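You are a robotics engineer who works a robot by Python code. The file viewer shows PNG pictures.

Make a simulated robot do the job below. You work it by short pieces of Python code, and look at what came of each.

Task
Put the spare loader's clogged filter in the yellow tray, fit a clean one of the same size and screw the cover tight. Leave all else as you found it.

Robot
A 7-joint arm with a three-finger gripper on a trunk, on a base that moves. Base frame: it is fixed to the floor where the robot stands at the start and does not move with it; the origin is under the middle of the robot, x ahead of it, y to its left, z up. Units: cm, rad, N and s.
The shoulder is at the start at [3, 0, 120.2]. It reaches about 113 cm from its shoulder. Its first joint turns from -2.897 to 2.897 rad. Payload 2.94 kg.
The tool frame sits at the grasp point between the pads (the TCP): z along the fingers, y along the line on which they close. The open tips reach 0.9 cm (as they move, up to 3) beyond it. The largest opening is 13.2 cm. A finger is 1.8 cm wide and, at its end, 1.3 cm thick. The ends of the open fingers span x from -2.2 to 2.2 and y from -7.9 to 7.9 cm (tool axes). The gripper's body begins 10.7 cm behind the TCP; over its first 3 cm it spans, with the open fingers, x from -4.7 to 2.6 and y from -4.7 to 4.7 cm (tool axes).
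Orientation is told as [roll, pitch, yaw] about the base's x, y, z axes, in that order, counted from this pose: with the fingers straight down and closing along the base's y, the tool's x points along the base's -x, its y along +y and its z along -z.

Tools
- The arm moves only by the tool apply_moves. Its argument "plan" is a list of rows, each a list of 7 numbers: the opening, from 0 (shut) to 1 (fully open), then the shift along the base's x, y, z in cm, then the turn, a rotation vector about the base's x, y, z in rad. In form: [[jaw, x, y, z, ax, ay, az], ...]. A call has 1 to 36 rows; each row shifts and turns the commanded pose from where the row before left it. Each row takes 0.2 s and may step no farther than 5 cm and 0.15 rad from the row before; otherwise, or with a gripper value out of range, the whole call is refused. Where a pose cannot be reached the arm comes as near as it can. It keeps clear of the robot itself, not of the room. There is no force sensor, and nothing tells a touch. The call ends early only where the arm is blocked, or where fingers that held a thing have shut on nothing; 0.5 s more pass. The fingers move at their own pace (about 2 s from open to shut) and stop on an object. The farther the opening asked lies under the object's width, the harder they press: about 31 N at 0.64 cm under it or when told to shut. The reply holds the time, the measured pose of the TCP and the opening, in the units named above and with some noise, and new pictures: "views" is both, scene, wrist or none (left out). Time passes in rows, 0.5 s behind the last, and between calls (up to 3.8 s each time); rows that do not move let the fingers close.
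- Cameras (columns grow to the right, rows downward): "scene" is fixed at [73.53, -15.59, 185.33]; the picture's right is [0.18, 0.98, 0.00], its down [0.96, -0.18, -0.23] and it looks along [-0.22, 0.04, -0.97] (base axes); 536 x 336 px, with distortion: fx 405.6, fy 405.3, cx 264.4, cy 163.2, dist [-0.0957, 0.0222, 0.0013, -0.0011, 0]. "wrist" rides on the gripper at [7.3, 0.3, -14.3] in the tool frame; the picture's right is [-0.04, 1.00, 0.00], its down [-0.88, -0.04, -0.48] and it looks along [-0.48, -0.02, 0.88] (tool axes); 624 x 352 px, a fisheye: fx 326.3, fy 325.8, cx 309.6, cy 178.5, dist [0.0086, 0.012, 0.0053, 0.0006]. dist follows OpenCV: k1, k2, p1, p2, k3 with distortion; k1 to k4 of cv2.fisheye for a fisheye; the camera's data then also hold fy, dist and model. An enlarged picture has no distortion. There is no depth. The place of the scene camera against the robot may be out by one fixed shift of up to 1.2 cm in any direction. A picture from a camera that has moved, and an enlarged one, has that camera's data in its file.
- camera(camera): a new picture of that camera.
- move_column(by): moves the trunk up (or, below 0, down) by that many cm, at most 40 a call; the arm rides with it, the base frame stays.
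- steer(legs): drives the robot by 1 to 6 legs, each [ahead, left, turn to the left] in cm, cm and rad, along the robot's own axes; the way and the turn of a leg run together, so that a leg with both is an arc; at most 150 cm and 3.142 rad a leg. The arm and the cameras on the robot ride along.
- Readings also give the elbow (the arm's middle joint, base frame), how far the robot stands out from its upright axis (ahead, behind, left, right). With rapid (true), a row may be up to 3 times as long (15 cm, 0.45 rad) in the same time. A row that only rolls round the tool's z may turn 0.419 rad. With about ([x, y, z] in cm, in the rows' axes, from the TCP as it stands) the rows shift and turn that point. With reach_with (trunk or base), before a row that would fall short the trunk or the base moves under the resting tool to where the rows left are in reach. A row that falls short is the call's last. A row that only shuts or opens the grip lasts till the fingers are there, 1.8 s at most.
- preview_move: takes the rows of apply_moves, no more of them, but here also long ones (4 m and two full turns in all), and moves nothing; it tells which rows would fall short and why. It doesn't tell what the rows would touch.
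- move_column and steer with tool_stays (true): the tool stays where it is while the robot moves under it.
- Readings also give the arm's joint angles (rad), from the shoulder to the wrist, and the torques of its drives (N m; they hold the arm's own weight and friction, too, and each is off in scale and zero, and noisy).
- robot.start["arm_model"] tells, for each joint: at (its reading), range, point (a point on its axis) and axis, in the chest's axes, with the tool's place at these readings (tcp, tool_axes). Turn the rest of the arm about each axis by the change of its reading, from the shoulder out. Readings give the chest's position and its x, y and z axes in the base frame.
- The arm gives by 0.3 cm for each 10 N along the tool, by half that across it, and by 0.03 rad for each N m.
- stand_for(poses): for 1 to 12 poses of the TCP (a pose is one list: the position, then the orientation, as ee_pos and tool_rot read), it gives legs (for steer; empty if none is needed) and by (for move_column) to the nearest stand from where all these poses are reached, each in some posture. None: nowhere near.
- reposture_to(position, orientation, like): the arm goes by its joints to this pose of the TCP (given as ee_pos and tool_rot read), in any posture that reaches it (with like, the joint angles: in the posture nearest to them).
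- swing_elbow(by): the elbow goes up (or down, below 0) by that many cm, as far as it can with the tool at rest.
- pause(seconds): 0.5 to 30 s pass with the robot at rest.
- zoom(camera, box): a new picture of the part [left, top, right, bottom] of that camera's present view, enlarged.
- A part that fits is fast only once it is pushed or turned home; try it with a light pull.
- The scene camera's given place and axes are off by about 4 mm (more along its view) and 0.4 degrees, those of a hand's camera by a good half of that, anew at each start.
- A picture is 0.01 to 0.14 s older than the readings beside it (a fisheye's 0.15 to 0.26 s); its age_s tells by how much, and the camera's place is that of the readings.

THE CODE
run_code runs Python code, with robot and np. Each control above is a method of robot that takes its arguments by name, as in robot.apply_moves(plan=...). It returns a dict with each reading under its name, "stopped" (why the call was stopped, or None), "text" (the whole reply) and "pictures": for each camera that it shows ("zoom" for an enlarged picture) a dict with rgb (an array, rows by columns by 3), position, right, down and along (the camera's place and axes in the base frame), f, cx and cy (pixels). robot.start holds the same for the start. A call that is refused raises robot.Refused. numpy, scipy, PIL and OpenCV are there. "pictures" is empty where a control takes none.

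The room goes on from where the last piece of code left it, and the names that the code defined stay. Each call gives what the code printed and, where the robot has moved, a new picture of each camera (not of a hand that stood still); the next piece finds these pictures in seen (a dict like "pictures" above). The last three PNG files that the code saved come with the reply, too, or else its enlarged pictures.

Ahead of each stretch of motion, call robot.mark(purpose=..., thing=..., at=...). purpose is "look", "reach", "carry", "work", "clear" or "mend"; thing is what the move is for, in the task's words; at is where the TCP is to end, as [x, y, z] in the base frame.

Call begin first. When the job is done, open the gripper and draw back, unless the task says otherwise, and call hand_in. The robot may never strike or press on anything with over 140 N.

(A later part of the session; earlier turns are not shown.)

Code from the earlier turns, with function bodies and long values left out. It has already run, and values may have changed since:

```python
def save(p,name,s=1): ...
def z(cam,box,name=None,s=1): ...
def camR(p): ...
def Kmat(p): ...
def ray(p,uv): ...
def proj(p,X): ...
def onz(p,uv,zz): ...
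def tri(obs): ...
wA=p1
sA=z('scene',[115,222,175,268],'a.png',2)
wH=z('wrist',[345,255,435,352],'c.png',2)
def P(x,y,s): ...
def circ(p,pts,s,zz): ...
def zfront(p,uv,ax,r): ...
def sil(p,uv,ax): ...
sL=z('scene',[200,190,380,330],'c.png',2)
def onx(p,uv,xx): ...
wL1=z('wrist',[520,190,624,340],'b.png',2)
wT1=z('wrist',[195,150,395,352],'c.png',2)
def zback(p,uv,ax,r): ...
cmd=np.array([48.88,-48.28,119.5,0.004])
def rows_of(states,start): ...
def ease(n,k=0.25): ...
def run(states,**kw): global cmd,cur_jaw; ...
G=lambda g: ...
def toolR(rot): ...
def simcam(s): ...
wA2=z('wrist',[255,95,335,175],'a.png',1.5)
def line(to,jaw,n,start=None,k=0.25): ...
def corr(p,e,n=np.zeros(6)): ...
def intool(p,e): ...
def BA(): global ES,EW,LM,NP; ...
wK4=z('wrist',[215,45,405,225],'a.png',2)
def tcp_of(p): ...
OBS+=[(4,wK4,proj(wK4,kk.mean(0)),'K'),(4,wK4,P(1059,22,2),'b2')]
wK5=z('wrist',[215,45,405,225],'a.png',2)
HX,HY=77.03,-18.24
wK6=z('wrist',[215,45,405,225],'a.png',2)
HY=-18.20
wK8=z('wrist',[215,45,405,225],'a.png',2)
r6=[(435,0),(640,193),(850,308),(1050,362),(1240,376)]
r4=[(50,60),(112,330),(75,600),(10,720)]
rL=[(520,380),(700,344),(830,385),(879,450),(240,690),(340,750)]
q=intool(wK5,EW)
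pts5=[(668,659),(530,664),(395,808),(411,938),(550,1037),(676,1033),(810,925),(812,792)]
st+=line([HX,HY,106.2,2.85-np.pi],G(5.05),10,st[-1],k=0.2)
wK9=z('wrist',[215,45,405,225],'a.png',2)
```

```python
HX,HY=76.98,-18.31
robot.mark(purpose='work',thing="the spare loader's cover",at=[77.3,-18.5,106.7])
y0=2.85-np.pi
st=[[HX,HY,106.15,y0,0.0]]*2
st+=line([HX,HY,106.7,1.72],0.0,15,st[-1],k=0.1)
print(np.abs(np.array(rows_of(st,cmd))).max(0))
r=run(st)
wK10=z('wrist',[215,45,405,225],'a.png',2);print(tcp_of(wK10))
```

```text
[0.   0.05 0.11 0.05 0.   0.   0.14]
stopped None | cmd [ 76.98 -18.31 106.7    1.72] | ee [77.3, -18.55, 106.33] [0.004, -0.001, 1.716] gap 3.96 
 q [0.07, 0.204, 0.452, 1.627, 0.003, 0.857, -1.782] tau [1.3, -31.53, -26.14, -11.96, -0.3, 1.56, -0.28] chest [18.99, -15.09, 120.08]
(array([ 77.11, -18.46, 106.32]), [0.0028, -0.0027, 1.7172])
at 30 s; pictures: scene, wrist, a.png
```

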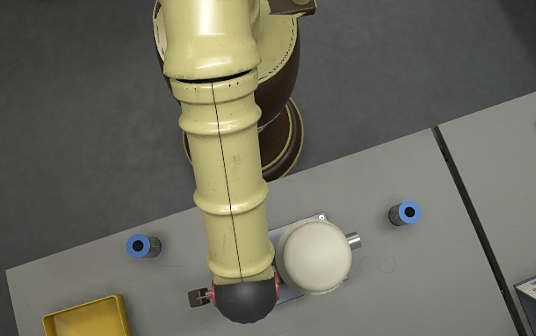

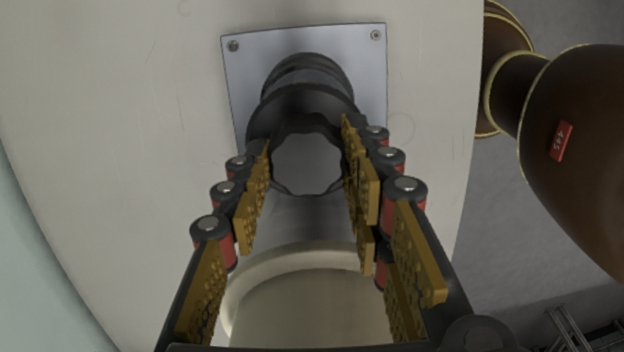

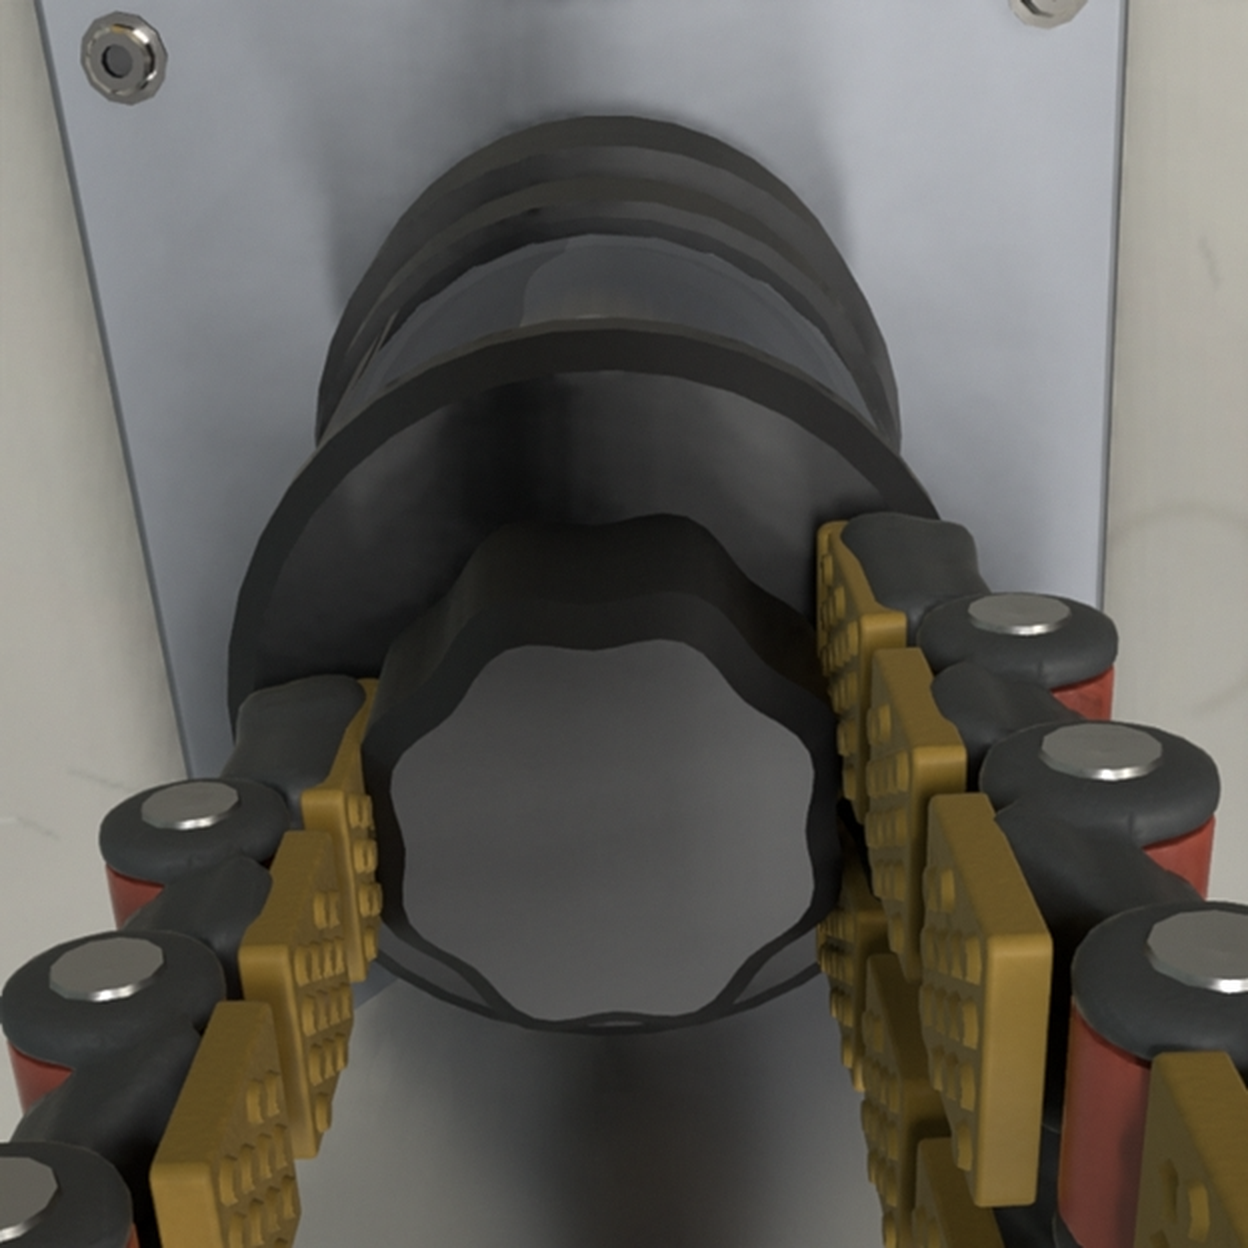

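```python
r=run(line([HX,HY,106.72,2.85],0.0,9,k=0.1))
wK11=z('wrist',[215,45,405,225],'a.png',2);print(tcp_of(wK11))
```

```text
stopped None | cmd [ 76.98 -18.31 106.72   2.85] | ee [77.11, -18.5, 106.32] [0.003, -0.001, 2.846] gap 3.96 
 q [0.066, 0.201, 0.456, 1.623, -0.002, 0.859, -2.906] tau [-0.1, -30.51, -25.05, -11.38, -0.1, 1.26, -0.19] chest [18.94, -15.14, 120.08]
(array([ 77.03, -18.42, 106.41]), [0.0034, -0.0007, 2.8477])
at 32 s; pictures: scene, wrist, a.png
```

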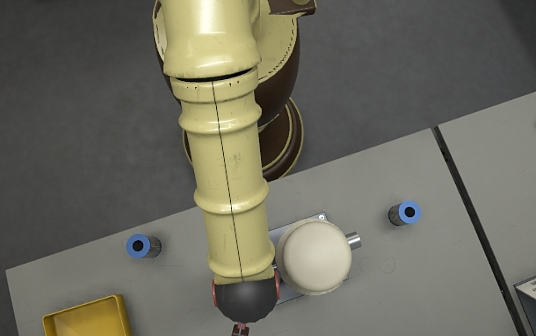

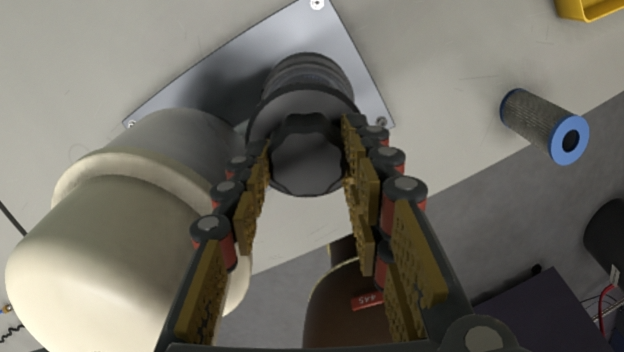

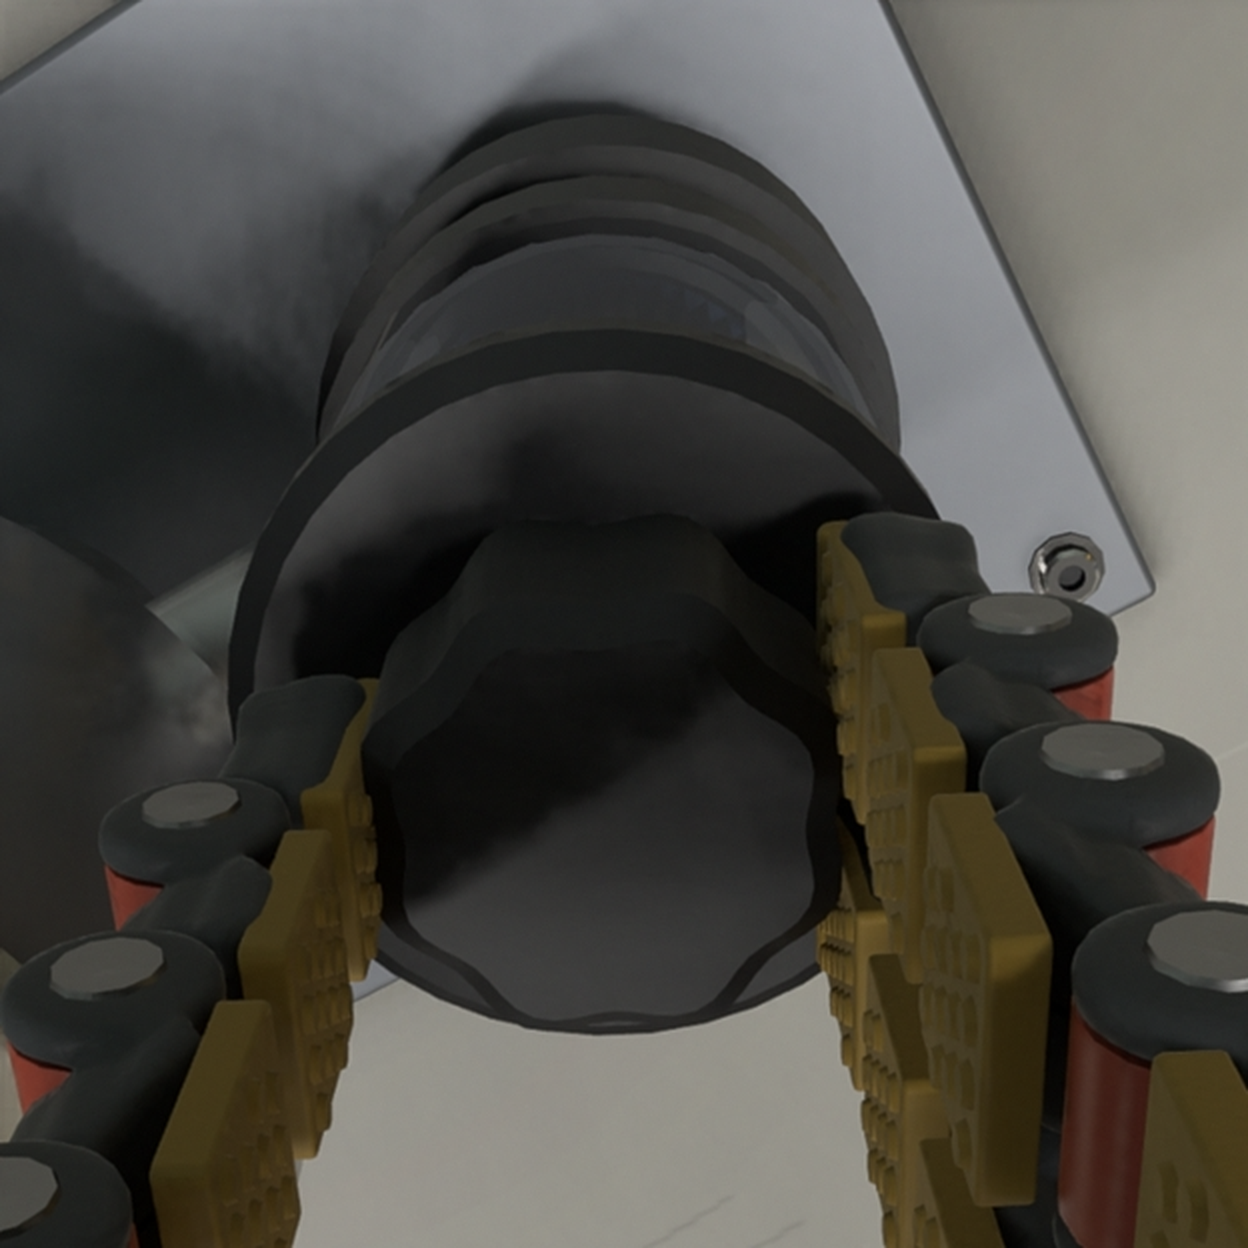

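```python
robot.mark(purpose='reach',thing="the spare loader's cover",at=[77.2,-18.5,106.3])
y0=2.85-7*np.pi/4
st=[[HX,HY,106.3,2.85,G(5.05)]]*4
st+=line([HX,HY,106.3,y0],G(5.05),16,st[-1],k=0.15)
print(np.abs(np.array(rows_of(st,cmd))).max(0))
r=run(st)
wK12=z('wrist',[215,45,405,225],'a.png',2);print(tcp_of(wK12))
```

```text
[0.38 0.   0.   0.42 0.   0.   0.39]
stopped None | cmd [ 76.98 -18.31 106.3   -2.65] | ee [77.37, -18.36, 106.33] [-0.004, -0.001, -2.651] gap 5.08 
 q [0.068, 0.23, 0.41, 1.646, 0.005, 0.853, 2.587] tau [-0.38, -27.39, -20.18, -11.08, -0.07, 0.26, -0.25] chest [18.66, -15.04, 120.12]
(array([ 77.11, -18.52, 106.44]), [-0.0027, -0.0013, -2.6488])
at 36 s; pictures: scene, wrist, a.png
```

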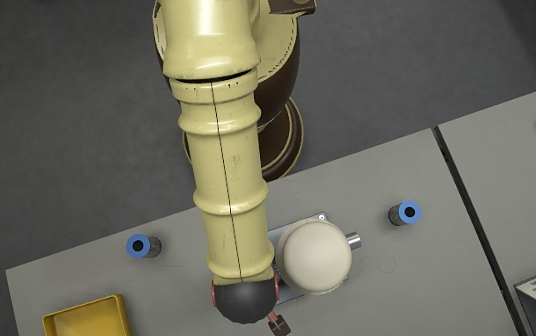

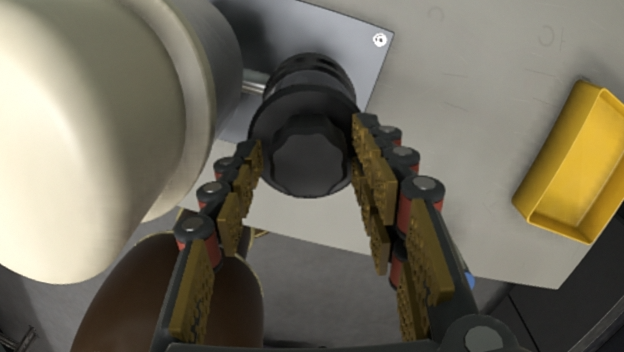

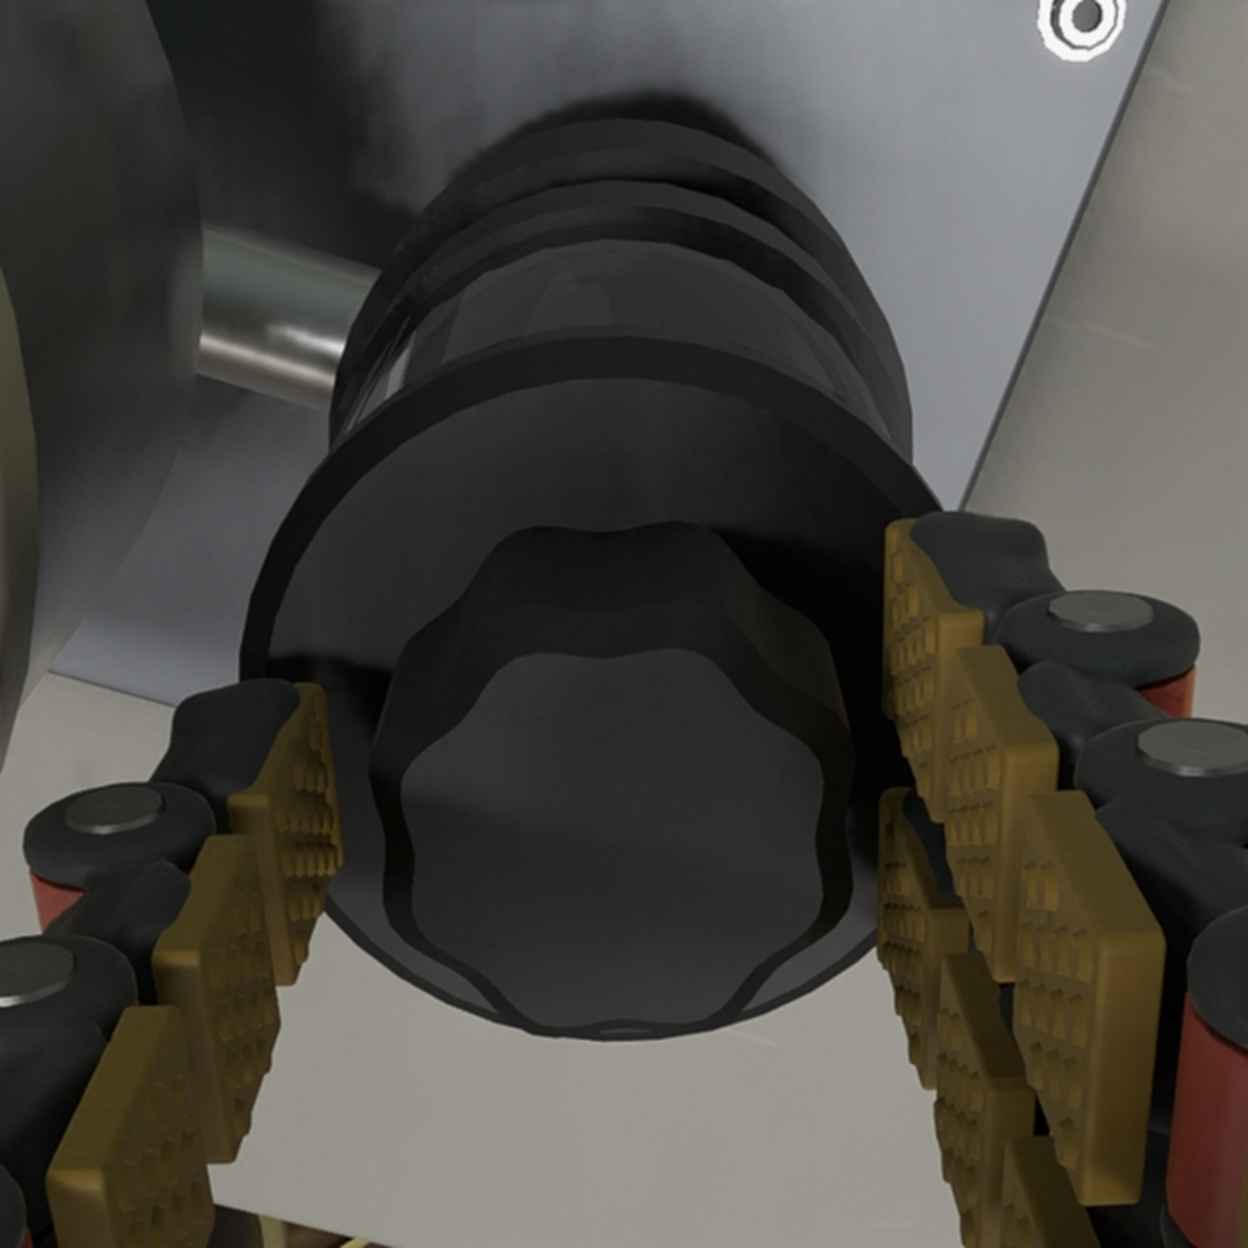

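```python
HX,HY=77.03,-18.32
robot.mark(purpose='work',thing="the spare loader's cover",at=[77.2,-18.5,106.8])
st=[[HX,HY,106.3,y0,0.0]]*2
st+=line([HX,HY,106.8,-0.05],0.0,19,st[-1],k=0.08)
print(np.abs(np.array(rows_of(st,cmd))).max(0))
r=run(st)
wK13=z('wrist',[215,45,405,225],'a.png',2);print(tcp_of(wK13))
```

```text
[0.   0.05 0.01 0.03 0.   0.   0.14]
stopped None | cmd [ 77.03 -18.32 106.8   -0.05] | ee [77.17, -18.36, 106.46] [0.001, 0.005, -0.052] gap 3.96 
 q [0.068, 0.218, 0.422, 1.642, 0.002, 0.857, -0.012] tau [-0.14, -30.02, -25.95, -12.84, 0.0, 0.17, -0.21] chest [18.68, -15.05, 120.12]
(array([ 77.19, -18.57, 106.56]), [-0.0001, 0.0022, -0.0513])
at 41 s; pictures: scene, wrist, a.png
```

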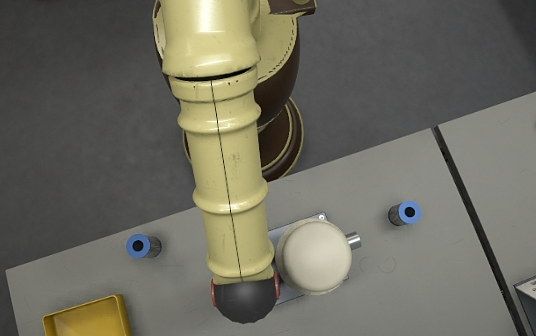

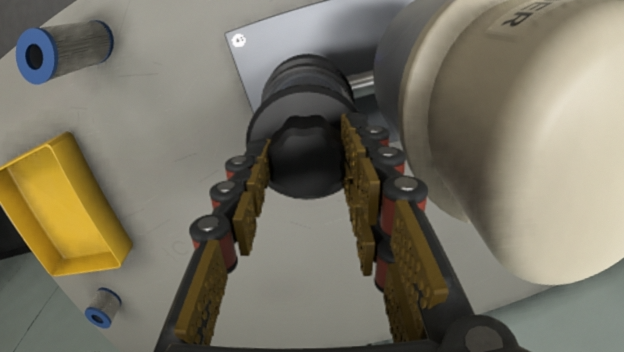

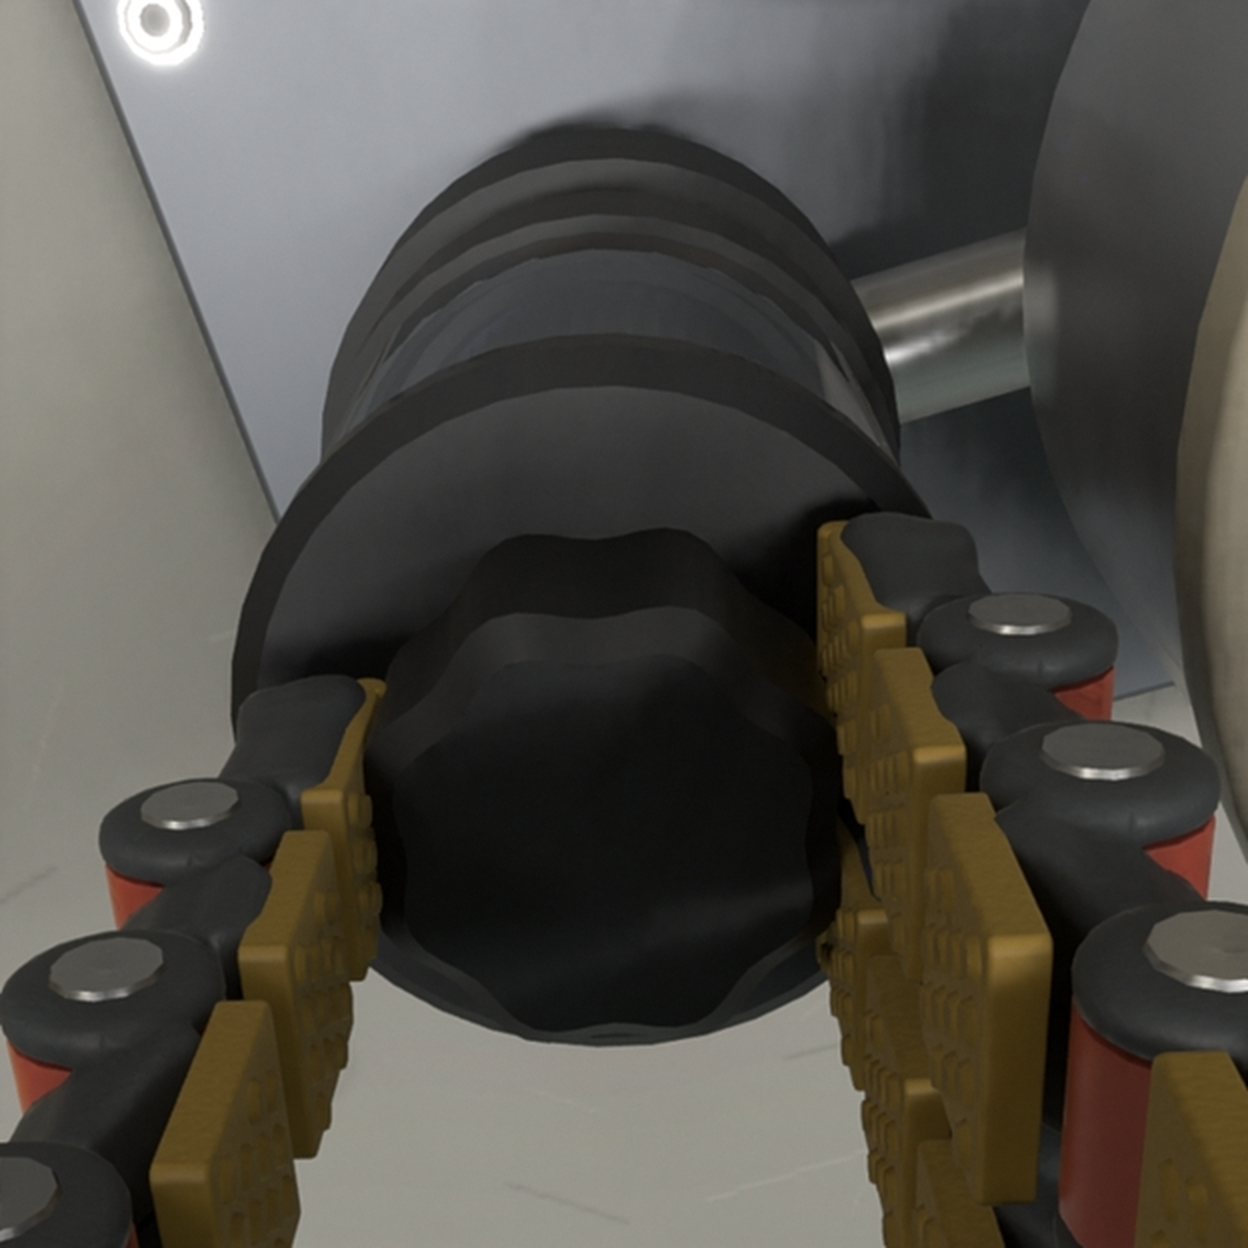

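```python
r=run(line([HX,HY,107.05,1.72],0.0,13,k=0.08))
wK14=z('wrist',[215,45,405,225],'a.png',2);print(tcp_of(wK14))
```

```text
stopped None | cmd [ 77.03 -18.32 107.05   1.72] | ee [77.21, -18.56, 106.74] [0.001, 0.004, 1.72] gap 3.96 
 q [0.066, 0.211, 0.428, 1.639, -0.003, 0.857, -1.777] tau [-2.05, -33.75, -29.2, -14.99, 0.43, 0.34, -0.21] chest [18.76, -15.06, 120.03]
(array([ 77.08, -18.61, 106.7 ]), [0.004, 0.0033, 1.7206])
at 44 s; pictures: scene, wrist, a.png
```

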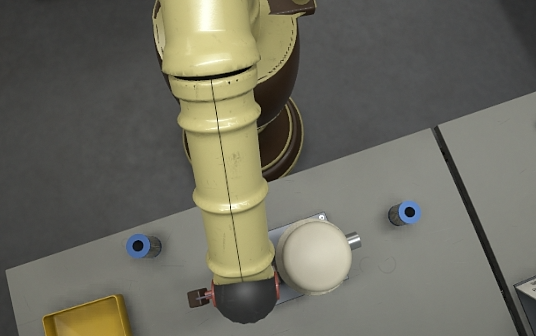

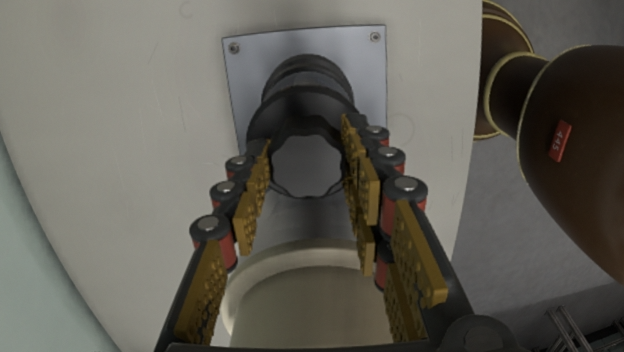

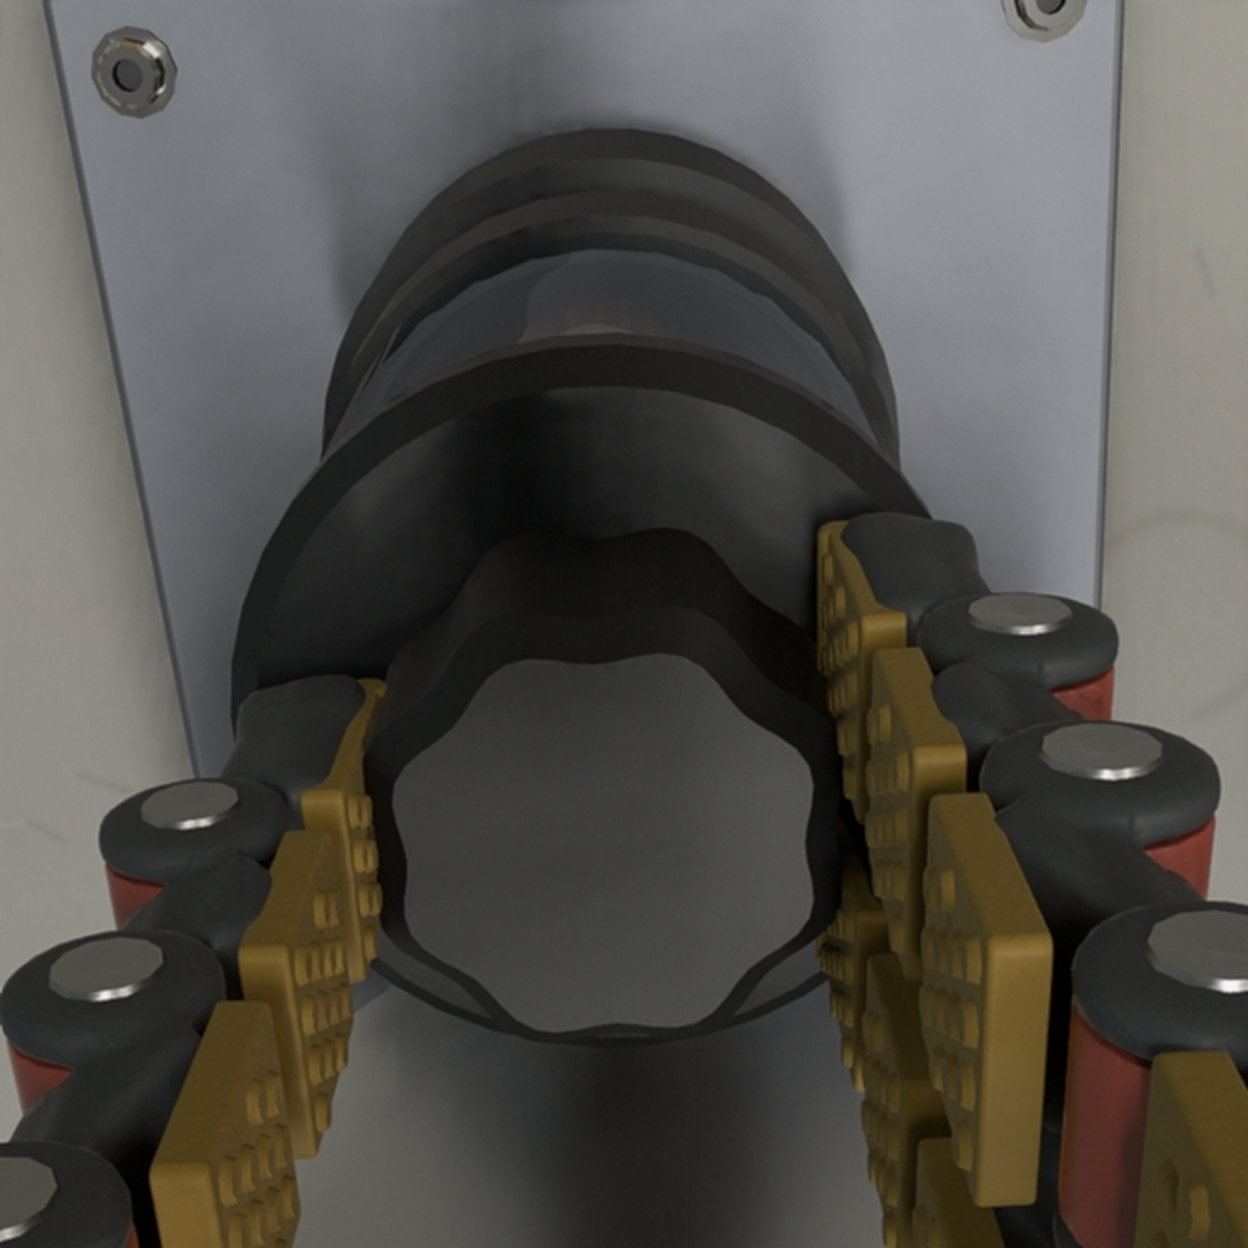

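```python
r=run(line([HX,HY,107.06,2.85],0.0,9,k=0.08))
wK15=z('wrist',[215,45,405,225],'a.png',2);print(tcp_of(wK15))
```

```text
stopped None | cmd [ 77.03 -18.32 107.06   2.85] | ee [77.24, -18.5, 106.74] [0.002, 0.003, 2.854] gap 3.96 
 q [0.066, 0.206, 0.433, 1.639, -0.002, 0.855, -2.913] tau [-1.63, -34.2, -29.23, -14.49, 0.49, 0.79, -0.25] chest [18.98, -15.12, 120.08]
(array([ 77.09, -18.62, 106.8 ]), [0.0018, 0.0047, 2.8564])
at 46 s; pictures: scene, wrist, a.png
```

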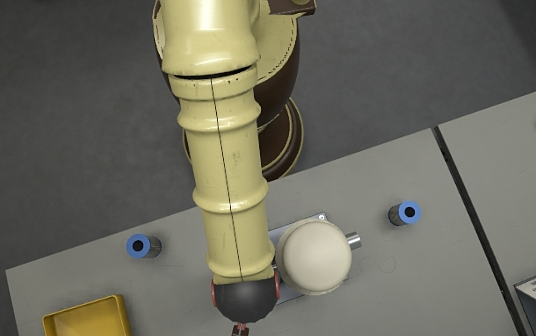

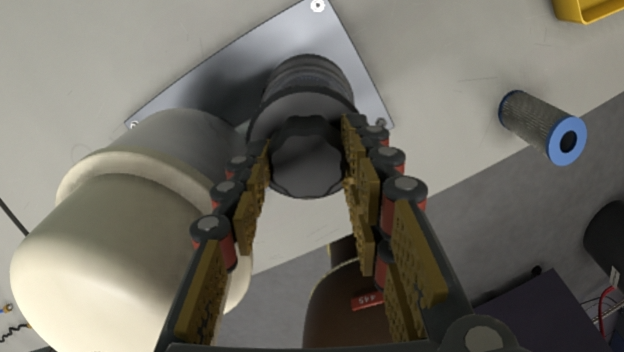

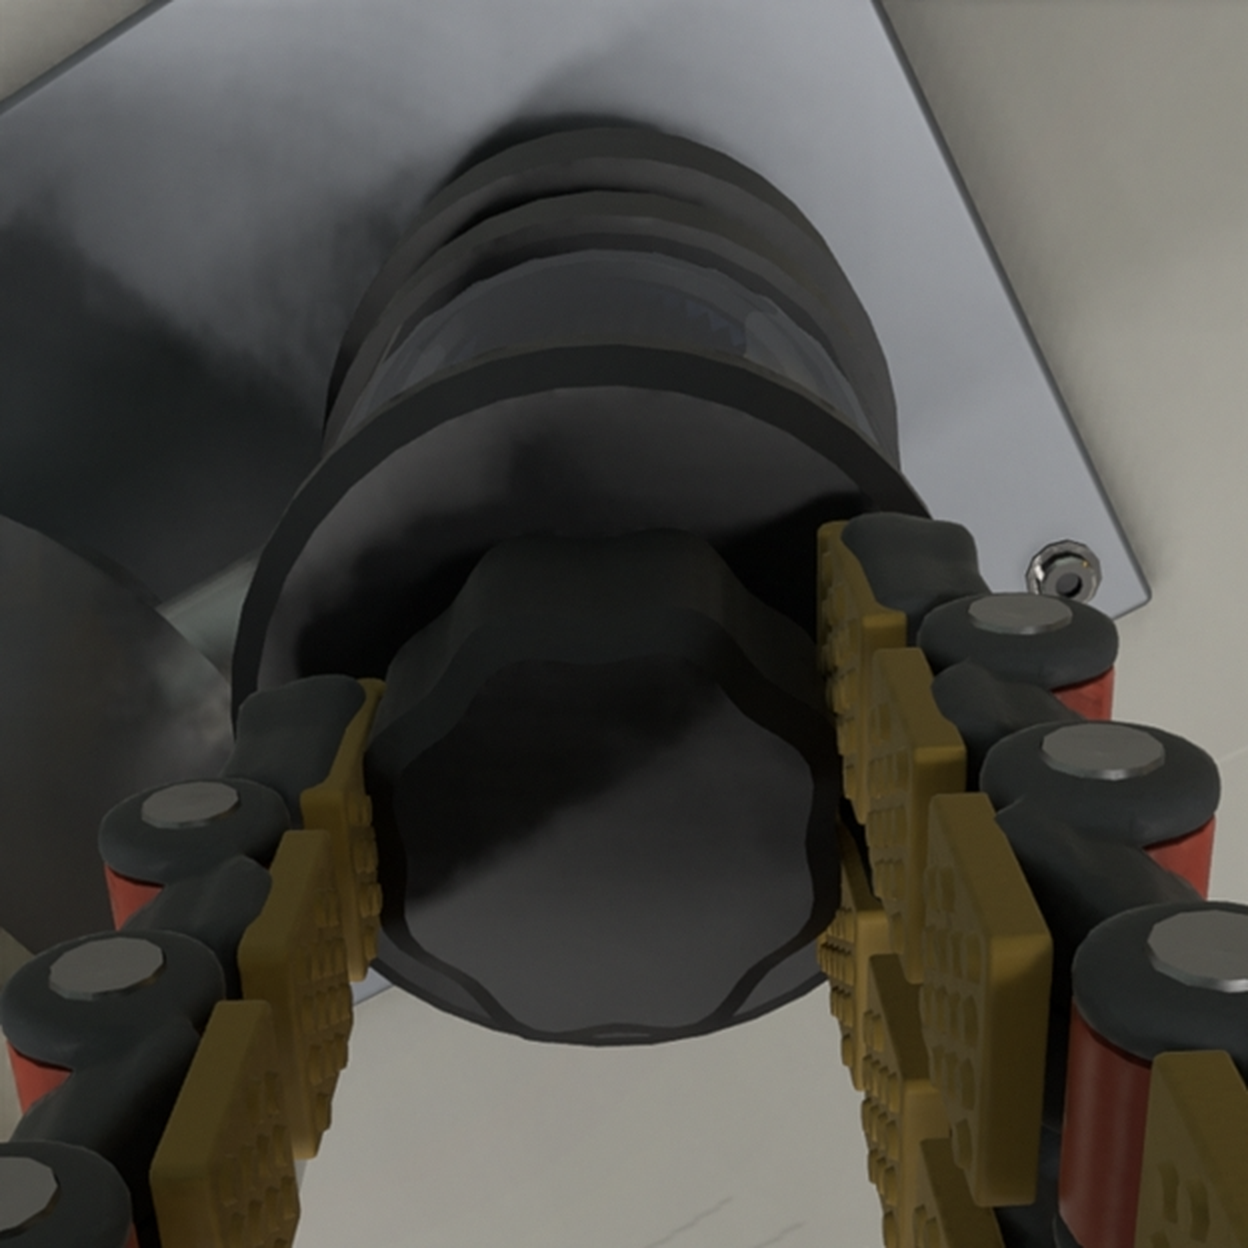

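```python
def windback(zc,to,n=16):
    st=[[HX,HY,zc,cmd[3],G(5.05)]]*4
    st+=line([HX,HY,zc,to],G(5.05),n,st[-1],k=0.15)
    return run(st)
robot.mark(purpose='reach',thing="the spare loader's cover",at=[77.2,-18.5,106.8])
r=windback(106.68,y0)
robot.mark(purpose='work',thing="the spare loader's cover",at=[77.2,-18.5,107.3])
def free(r): return r['joint torques'][1]>-28.8 and r['ee_pos'][2]>cmd[2]-0.17
st=[[HX,HY,106.68,y0,0.0],[HX,HY,107.15,y0+0.1,0.0]]
st+=line([HX,HY,107.15,-0.8],0.0,7,st[-1],k=0.15)
r=run(st)
if not free(r) and not r['stopped']:
    st=[[HX,HY,107.27,-0.7,0.0]];st+=line([HX,HY,107.27,1.0],0.0,7,st[-1],k=0.15);r=run(st)
if not free(r) and not r['stopped']:
    st=[[HX,HY,107.39,1.1,0.0]];st+=line([HX,HY,107.39,2.85],0.0,7,st[-1],k=0.15);r=run(st)
wK16=z('wrist',[215,45,405,225],'a.png',2);print(tcp_of(wK16),free(r))
```

```text
stopped None | cmd [ 77.03 -18.32 106.68  -2.65] | ee [77.23, -18.51, 106.58] [0.001, -0.003, -2.653] gap 5.11 
 q [0.066, 0.206, 0.45, 1.616, -0.003, 0.867, 2.595] tau [-0.7, -26.1, -23.43, -11.33, 0.04, 0.29, -0.27] chest [18.67, -15.07, 120.06]
stopped None | cmd [ 77.03 -18.32 107.15  -0.8 ] | ee [77.19, -18.34, 106.72] [0.002, -0.003, -0.801] gap 3.96 
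 q [0.068, 0.211, 0.426, 1.642, 0.0, 0.853, 0.738] tau [1.51, -30.34, -25.63, -12.69, -0.47, 0.39, -0.21] chest [18.73, -15.03, 120.26]
stopped None | cmd [ 77.03 -18.32 107.27   1.  ] | ee [77.18, -18.6, 106.97] [0.001, -0.003, 1.0] gap 3.96 
 q [0.07, 0.209, 0.431, 1.635, 0.003, 0.862, -1.065] tau [-1.18, -33.06, -29.14, -16.19, 0.43, -0.29, -0.2] chest [18.8, -15.13, 120.2]
stopped None | cmd [ 77.03 -18.32 107.39   2.85] | ee [77.23, -18.5, 107.34] [0.001, 0.003, 2.85] gap 3.96 
 q [0.066, 0.201, 0.435, 1.63, -0.002, 0.871, -2.909] tau [-0.6, -26.55, -23.15, -11.1, -0.05, 0.33, -0.22] chest [18.69, -15.04, 120.3]
(array([ 77.16, -18.66, 107.57]), [0.0009, 0.0034, 2.8529]) True
at 57 s; pictures: scene, wrist, a.png
```

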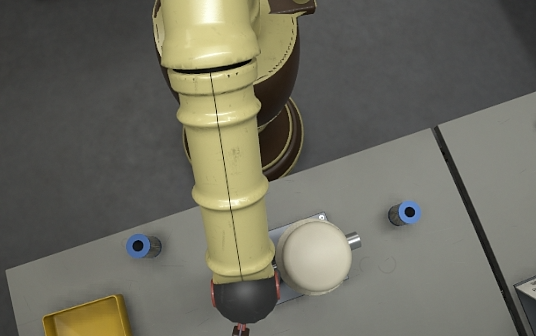

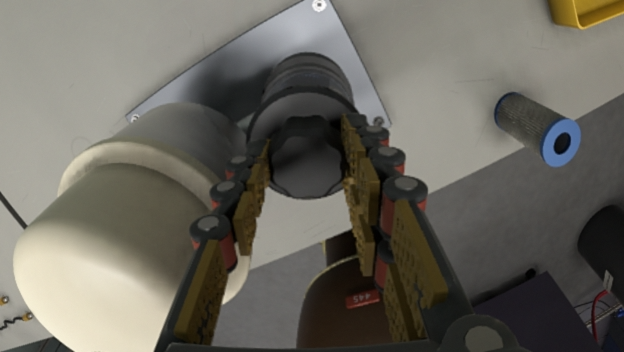

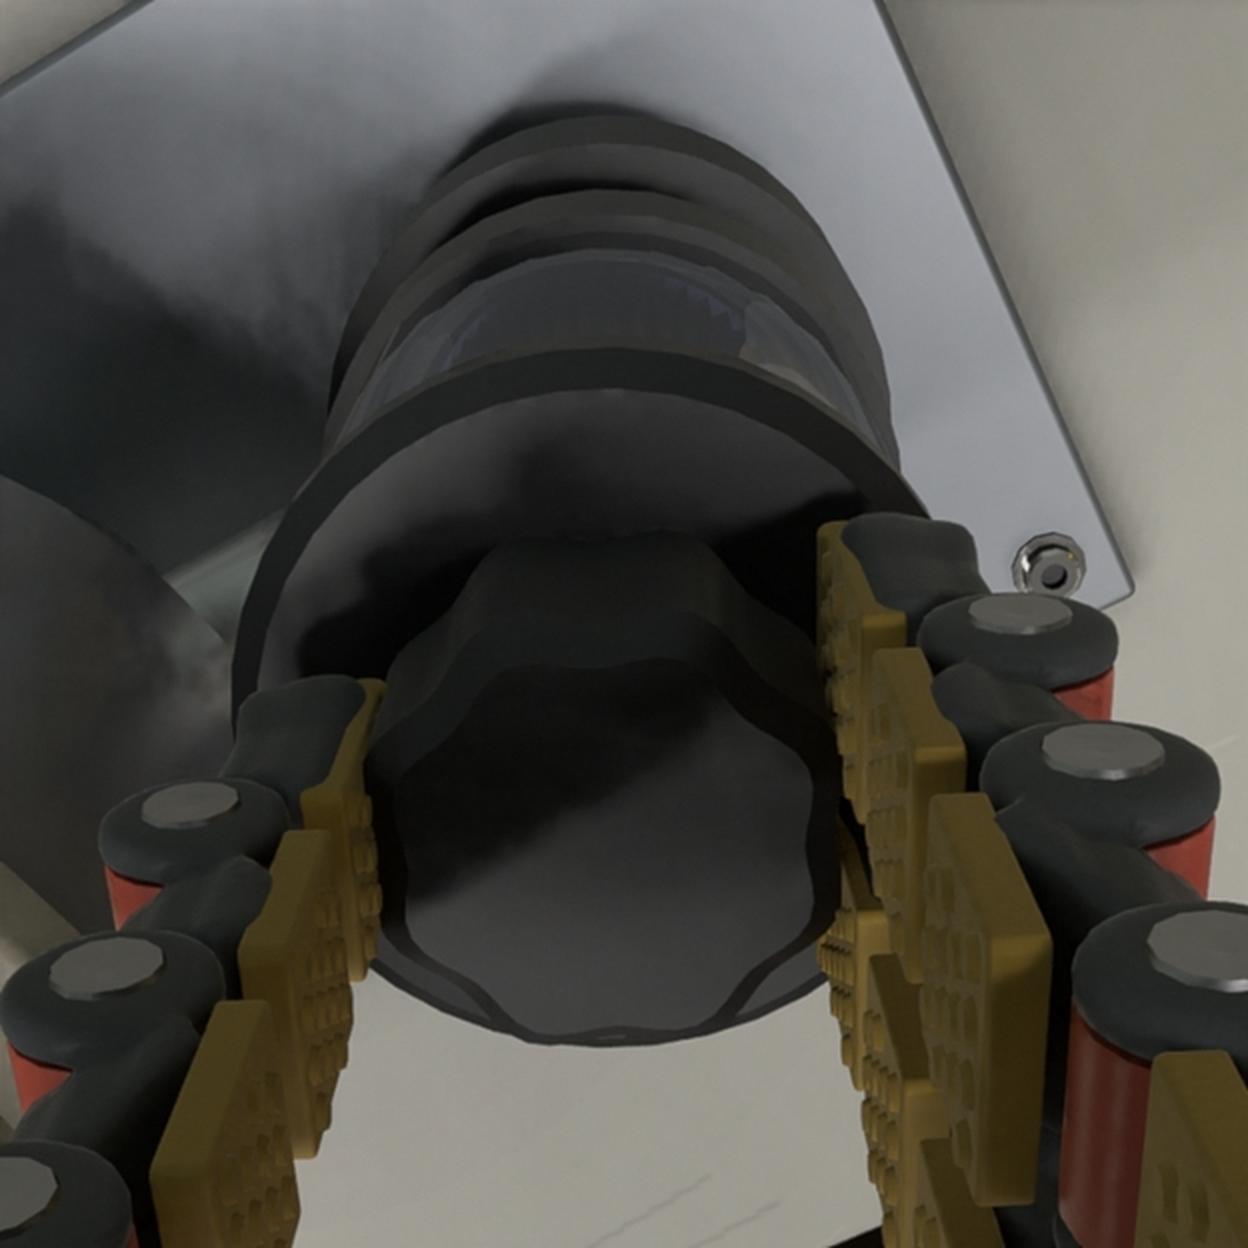

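```python
OBS+=[(5,wK14,P(128,75,2),'b2'),(5,wK14,P(1049,-1,2),'b1'),(6,wK13,P(155,19,2),'b1'),(7,wK16,P(1053,576,2),'b1'),(8,wK6,P(106,521,2),'b1'),(9,wK5,P(1093,47,2),'b2')]
BA()
c0=lambda p:corr(p,EW,NP[0]);c1=lambda p:corr(p,EW,NP[1]);c2=lambda p:corr(p,EW,NP[2]);cs=lambda p:corr(p,ES)
print('table',tri([(cs(sA),P(943,101,2)),(c0(wA),P(825,72,1.5)),(c1(wT1),P(1148,34,2))]),tri([(cs(sA),P(775,622,2)),(c0(wA),P(645,410,1.5)),(c2(wA2),P(770,555,1.5))]))
ax=LM['K'][:2]
for n,uv,r_ in [('bodytop',(640,559),4.05),('collarbot',(645,573),3.8),('collartop',(675,668),3.8),('bluebot',(750,1004),2.6)]:
    print(n,zfront(c0(wH),P(*uv,2),ax,r_))
print(sil(c0(wH),P(432,830,2),ax),sil(c0(wH),P(855,755,2),ax))
print('A',zfront(c0(wA),P(515,114,1.5),LM['A'][:2],2.63),zfront(c0(wA),P(457,535,1.5),LM['A'][:2],2.63),zfront(c0(wA),P(455,566,1.5),LM['A'][:2],2.63))
print('tray',onz(c1(wT1),[P(*q,2) for q in [(688,515),(138,587),(305,988),(778,938)]],91.4))
```

```text
cost 36.17988723284649 EW [ 0.2  -0.22  0.06] [ 3.99 -2.18  5.85] ES [ 0.14  0.19 -0.62] [-1.53 -0.32 -0.68] [0.88 2.83 5.41]
{'A': array([ 66.65, -42.27,  96.56]), 'B': array([70.14, 19.02, 94.07]), 'K': array([ 77.24, -18.56, 104.85]), 'b1': array([ 70.9 , -24.88,  87.44]), 'b2': array([ 85.12, -22.65,  87.44]), 'b3': array([67.22, -0.15, 87.44])}
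{0: array([-0.01,  0.02,  0.  ,  0.64, -0.08,  1.03]), 1: array([ 0.06, -0.09,  0.01, -1.93, -1.03, -0.73]), 2: array([ 0.07, -0.03, -0.09, -0.4 , -0.19,  0.91]), 3: array([ 0.08,  0.06, -0.01, -0.55, -0.58,  2.78]), 4: array([-0.1 ,  0.1 ,  0.04,  1.92,  0.49,  0.25]), 5: array([ 0.05, -0.05,  0.03, -0.69, -0.25, -6.29]), 6: array([-0.14,  0.1 , -0.03,  1.45,  1.87, -0.36]), 7: array([-0.  , -0.  ,  0.  , -0.01,  0.08, -0.  ]), 8: array([-0.01, -0.03,  0.01, -0.39,  0.1 , -0.01]), 9: array([-0.01, -0.09,  0.02, -1.23,  0.08, -0.06])}
[0.07 0.06 0.17 0.11 0.14 0.19 0.05 0.05 0.15 0.05 0.05 0.17 0.06 0.06
 0.17 0.07 0.09 0.17]
table (array([ 63.29, -36.32,  86.08]), [0.02, 0.03, 0.03]) (array([ 71.5, -40.3,  86.1]), [0.03, 0.02, 0.04])
bodytop [ 73.19 -18.59  93.07]
collarbot [ 73.44 -18.51  93.17]
collartop [ 73.44 -18.49  95.14]
bluebot [ 74.64 -18.56 100.49]
-3.89 3.72
A [ 64.03 -42.04  86.06] [ 64.04 -41.95  95.95] [ 64.05 -41.91  96.56]
tray [[ 76.29 -50.52  91.4 ]
 [ 78.38 -67.8   91.4 ]
 [ 97.43 -65.53  91.4 ]
 [ 95.5  -48.33  91.4 ]]
at 57 s; pictures: none, as the robot has not moved
```

```python
def path(wps,jaw,n,yaw=None,rad=4.0,k=0.25,yawspan=(0,1)):
    pts=[np.array(cmd[:3])]+[np.array(w,float) for w in wps]
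    rads=np.broadcast_to(rad,(max(len(pts)-2,1),))
    D=[pts[0]]
    for i in range(1,len(pts)-1):
        a,b,c=pts[i-1:i+2];ra=min(rads[i-1],np.linalg.norm(a-b)*(1 if i==1 else .5));rc=min(rads[i-1],np.linalg.norm(c-b)*(1 if i==len(pts)-2 else .5))
        p0=b+(a-b)/np.linalg.norm(a-b)*ra;p2=b+(c-b)/np.linalg.norm(c-b)*rc
        D+=[(1-t)**2*p0+2*t*(1-t)*b+t*t*p2 for t in np.linspace(0,1,15)]
    D=np.array(D+[pts[-1]]);s=np.r_[0,np.cumsum(np.linalg.norm(np.diff(D,axis=0),axis=1))]
    u=ease(n,k);yaw=cmd[3] if yaw is None else yaw
    w=np.clip((np.arange(1,n+1)/n-yawspan[0])/(yawspan[1]-yawspan[0]),0,1)
    return [[np.interp(x*s[-1],s,D[:,j]) for j in range(3)]+[cmd[3]+(yaw-cmd[3])*wi,jaw] for x,wi in zip(u,w)]
CX,CY=80.0,-34.0
robot.mark(purpose='carry',thing="the spare loader's cover",at=[CX+.2,CY-.2,98.7])
st=path([[HX,HY,118],[CX,CY,118],[CX,CY,99.4]],0.0,22,rad=[3,6])
print(np.abs(np.array(rows_of(st,cmd))).max(0))
r=run(st)
wK17=z('wrist',[215,45,405,225],'a.png',2);print(tcp_of(wK17))
sF=z('scene',[215,240,295,320],'b.png',2)
```

```text
[0.   0.43 2.27 2.31 0.   0.   0.  ]
stopped None | cmd [ 80.   -34.    99.4    2.85] | ee [78.75, -26.06, 118.01] [0.02, 0.0, 2.838] gap 3.96 
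 q [0.188, 0.201, 0.321, 1.504, -0.019, 1.112, -3.011] tau [-0.51, -27.01, -23.73, -13.1, -0.06, 0.29, -0.14] chest [18.67, -15.08, 120.29]
(array([ 78.73, -26.06, 118.  ]), [0.0176, 0.0023, 2.8398])
at 60 s; pictures: scene, wrist, a.png, b.png
```

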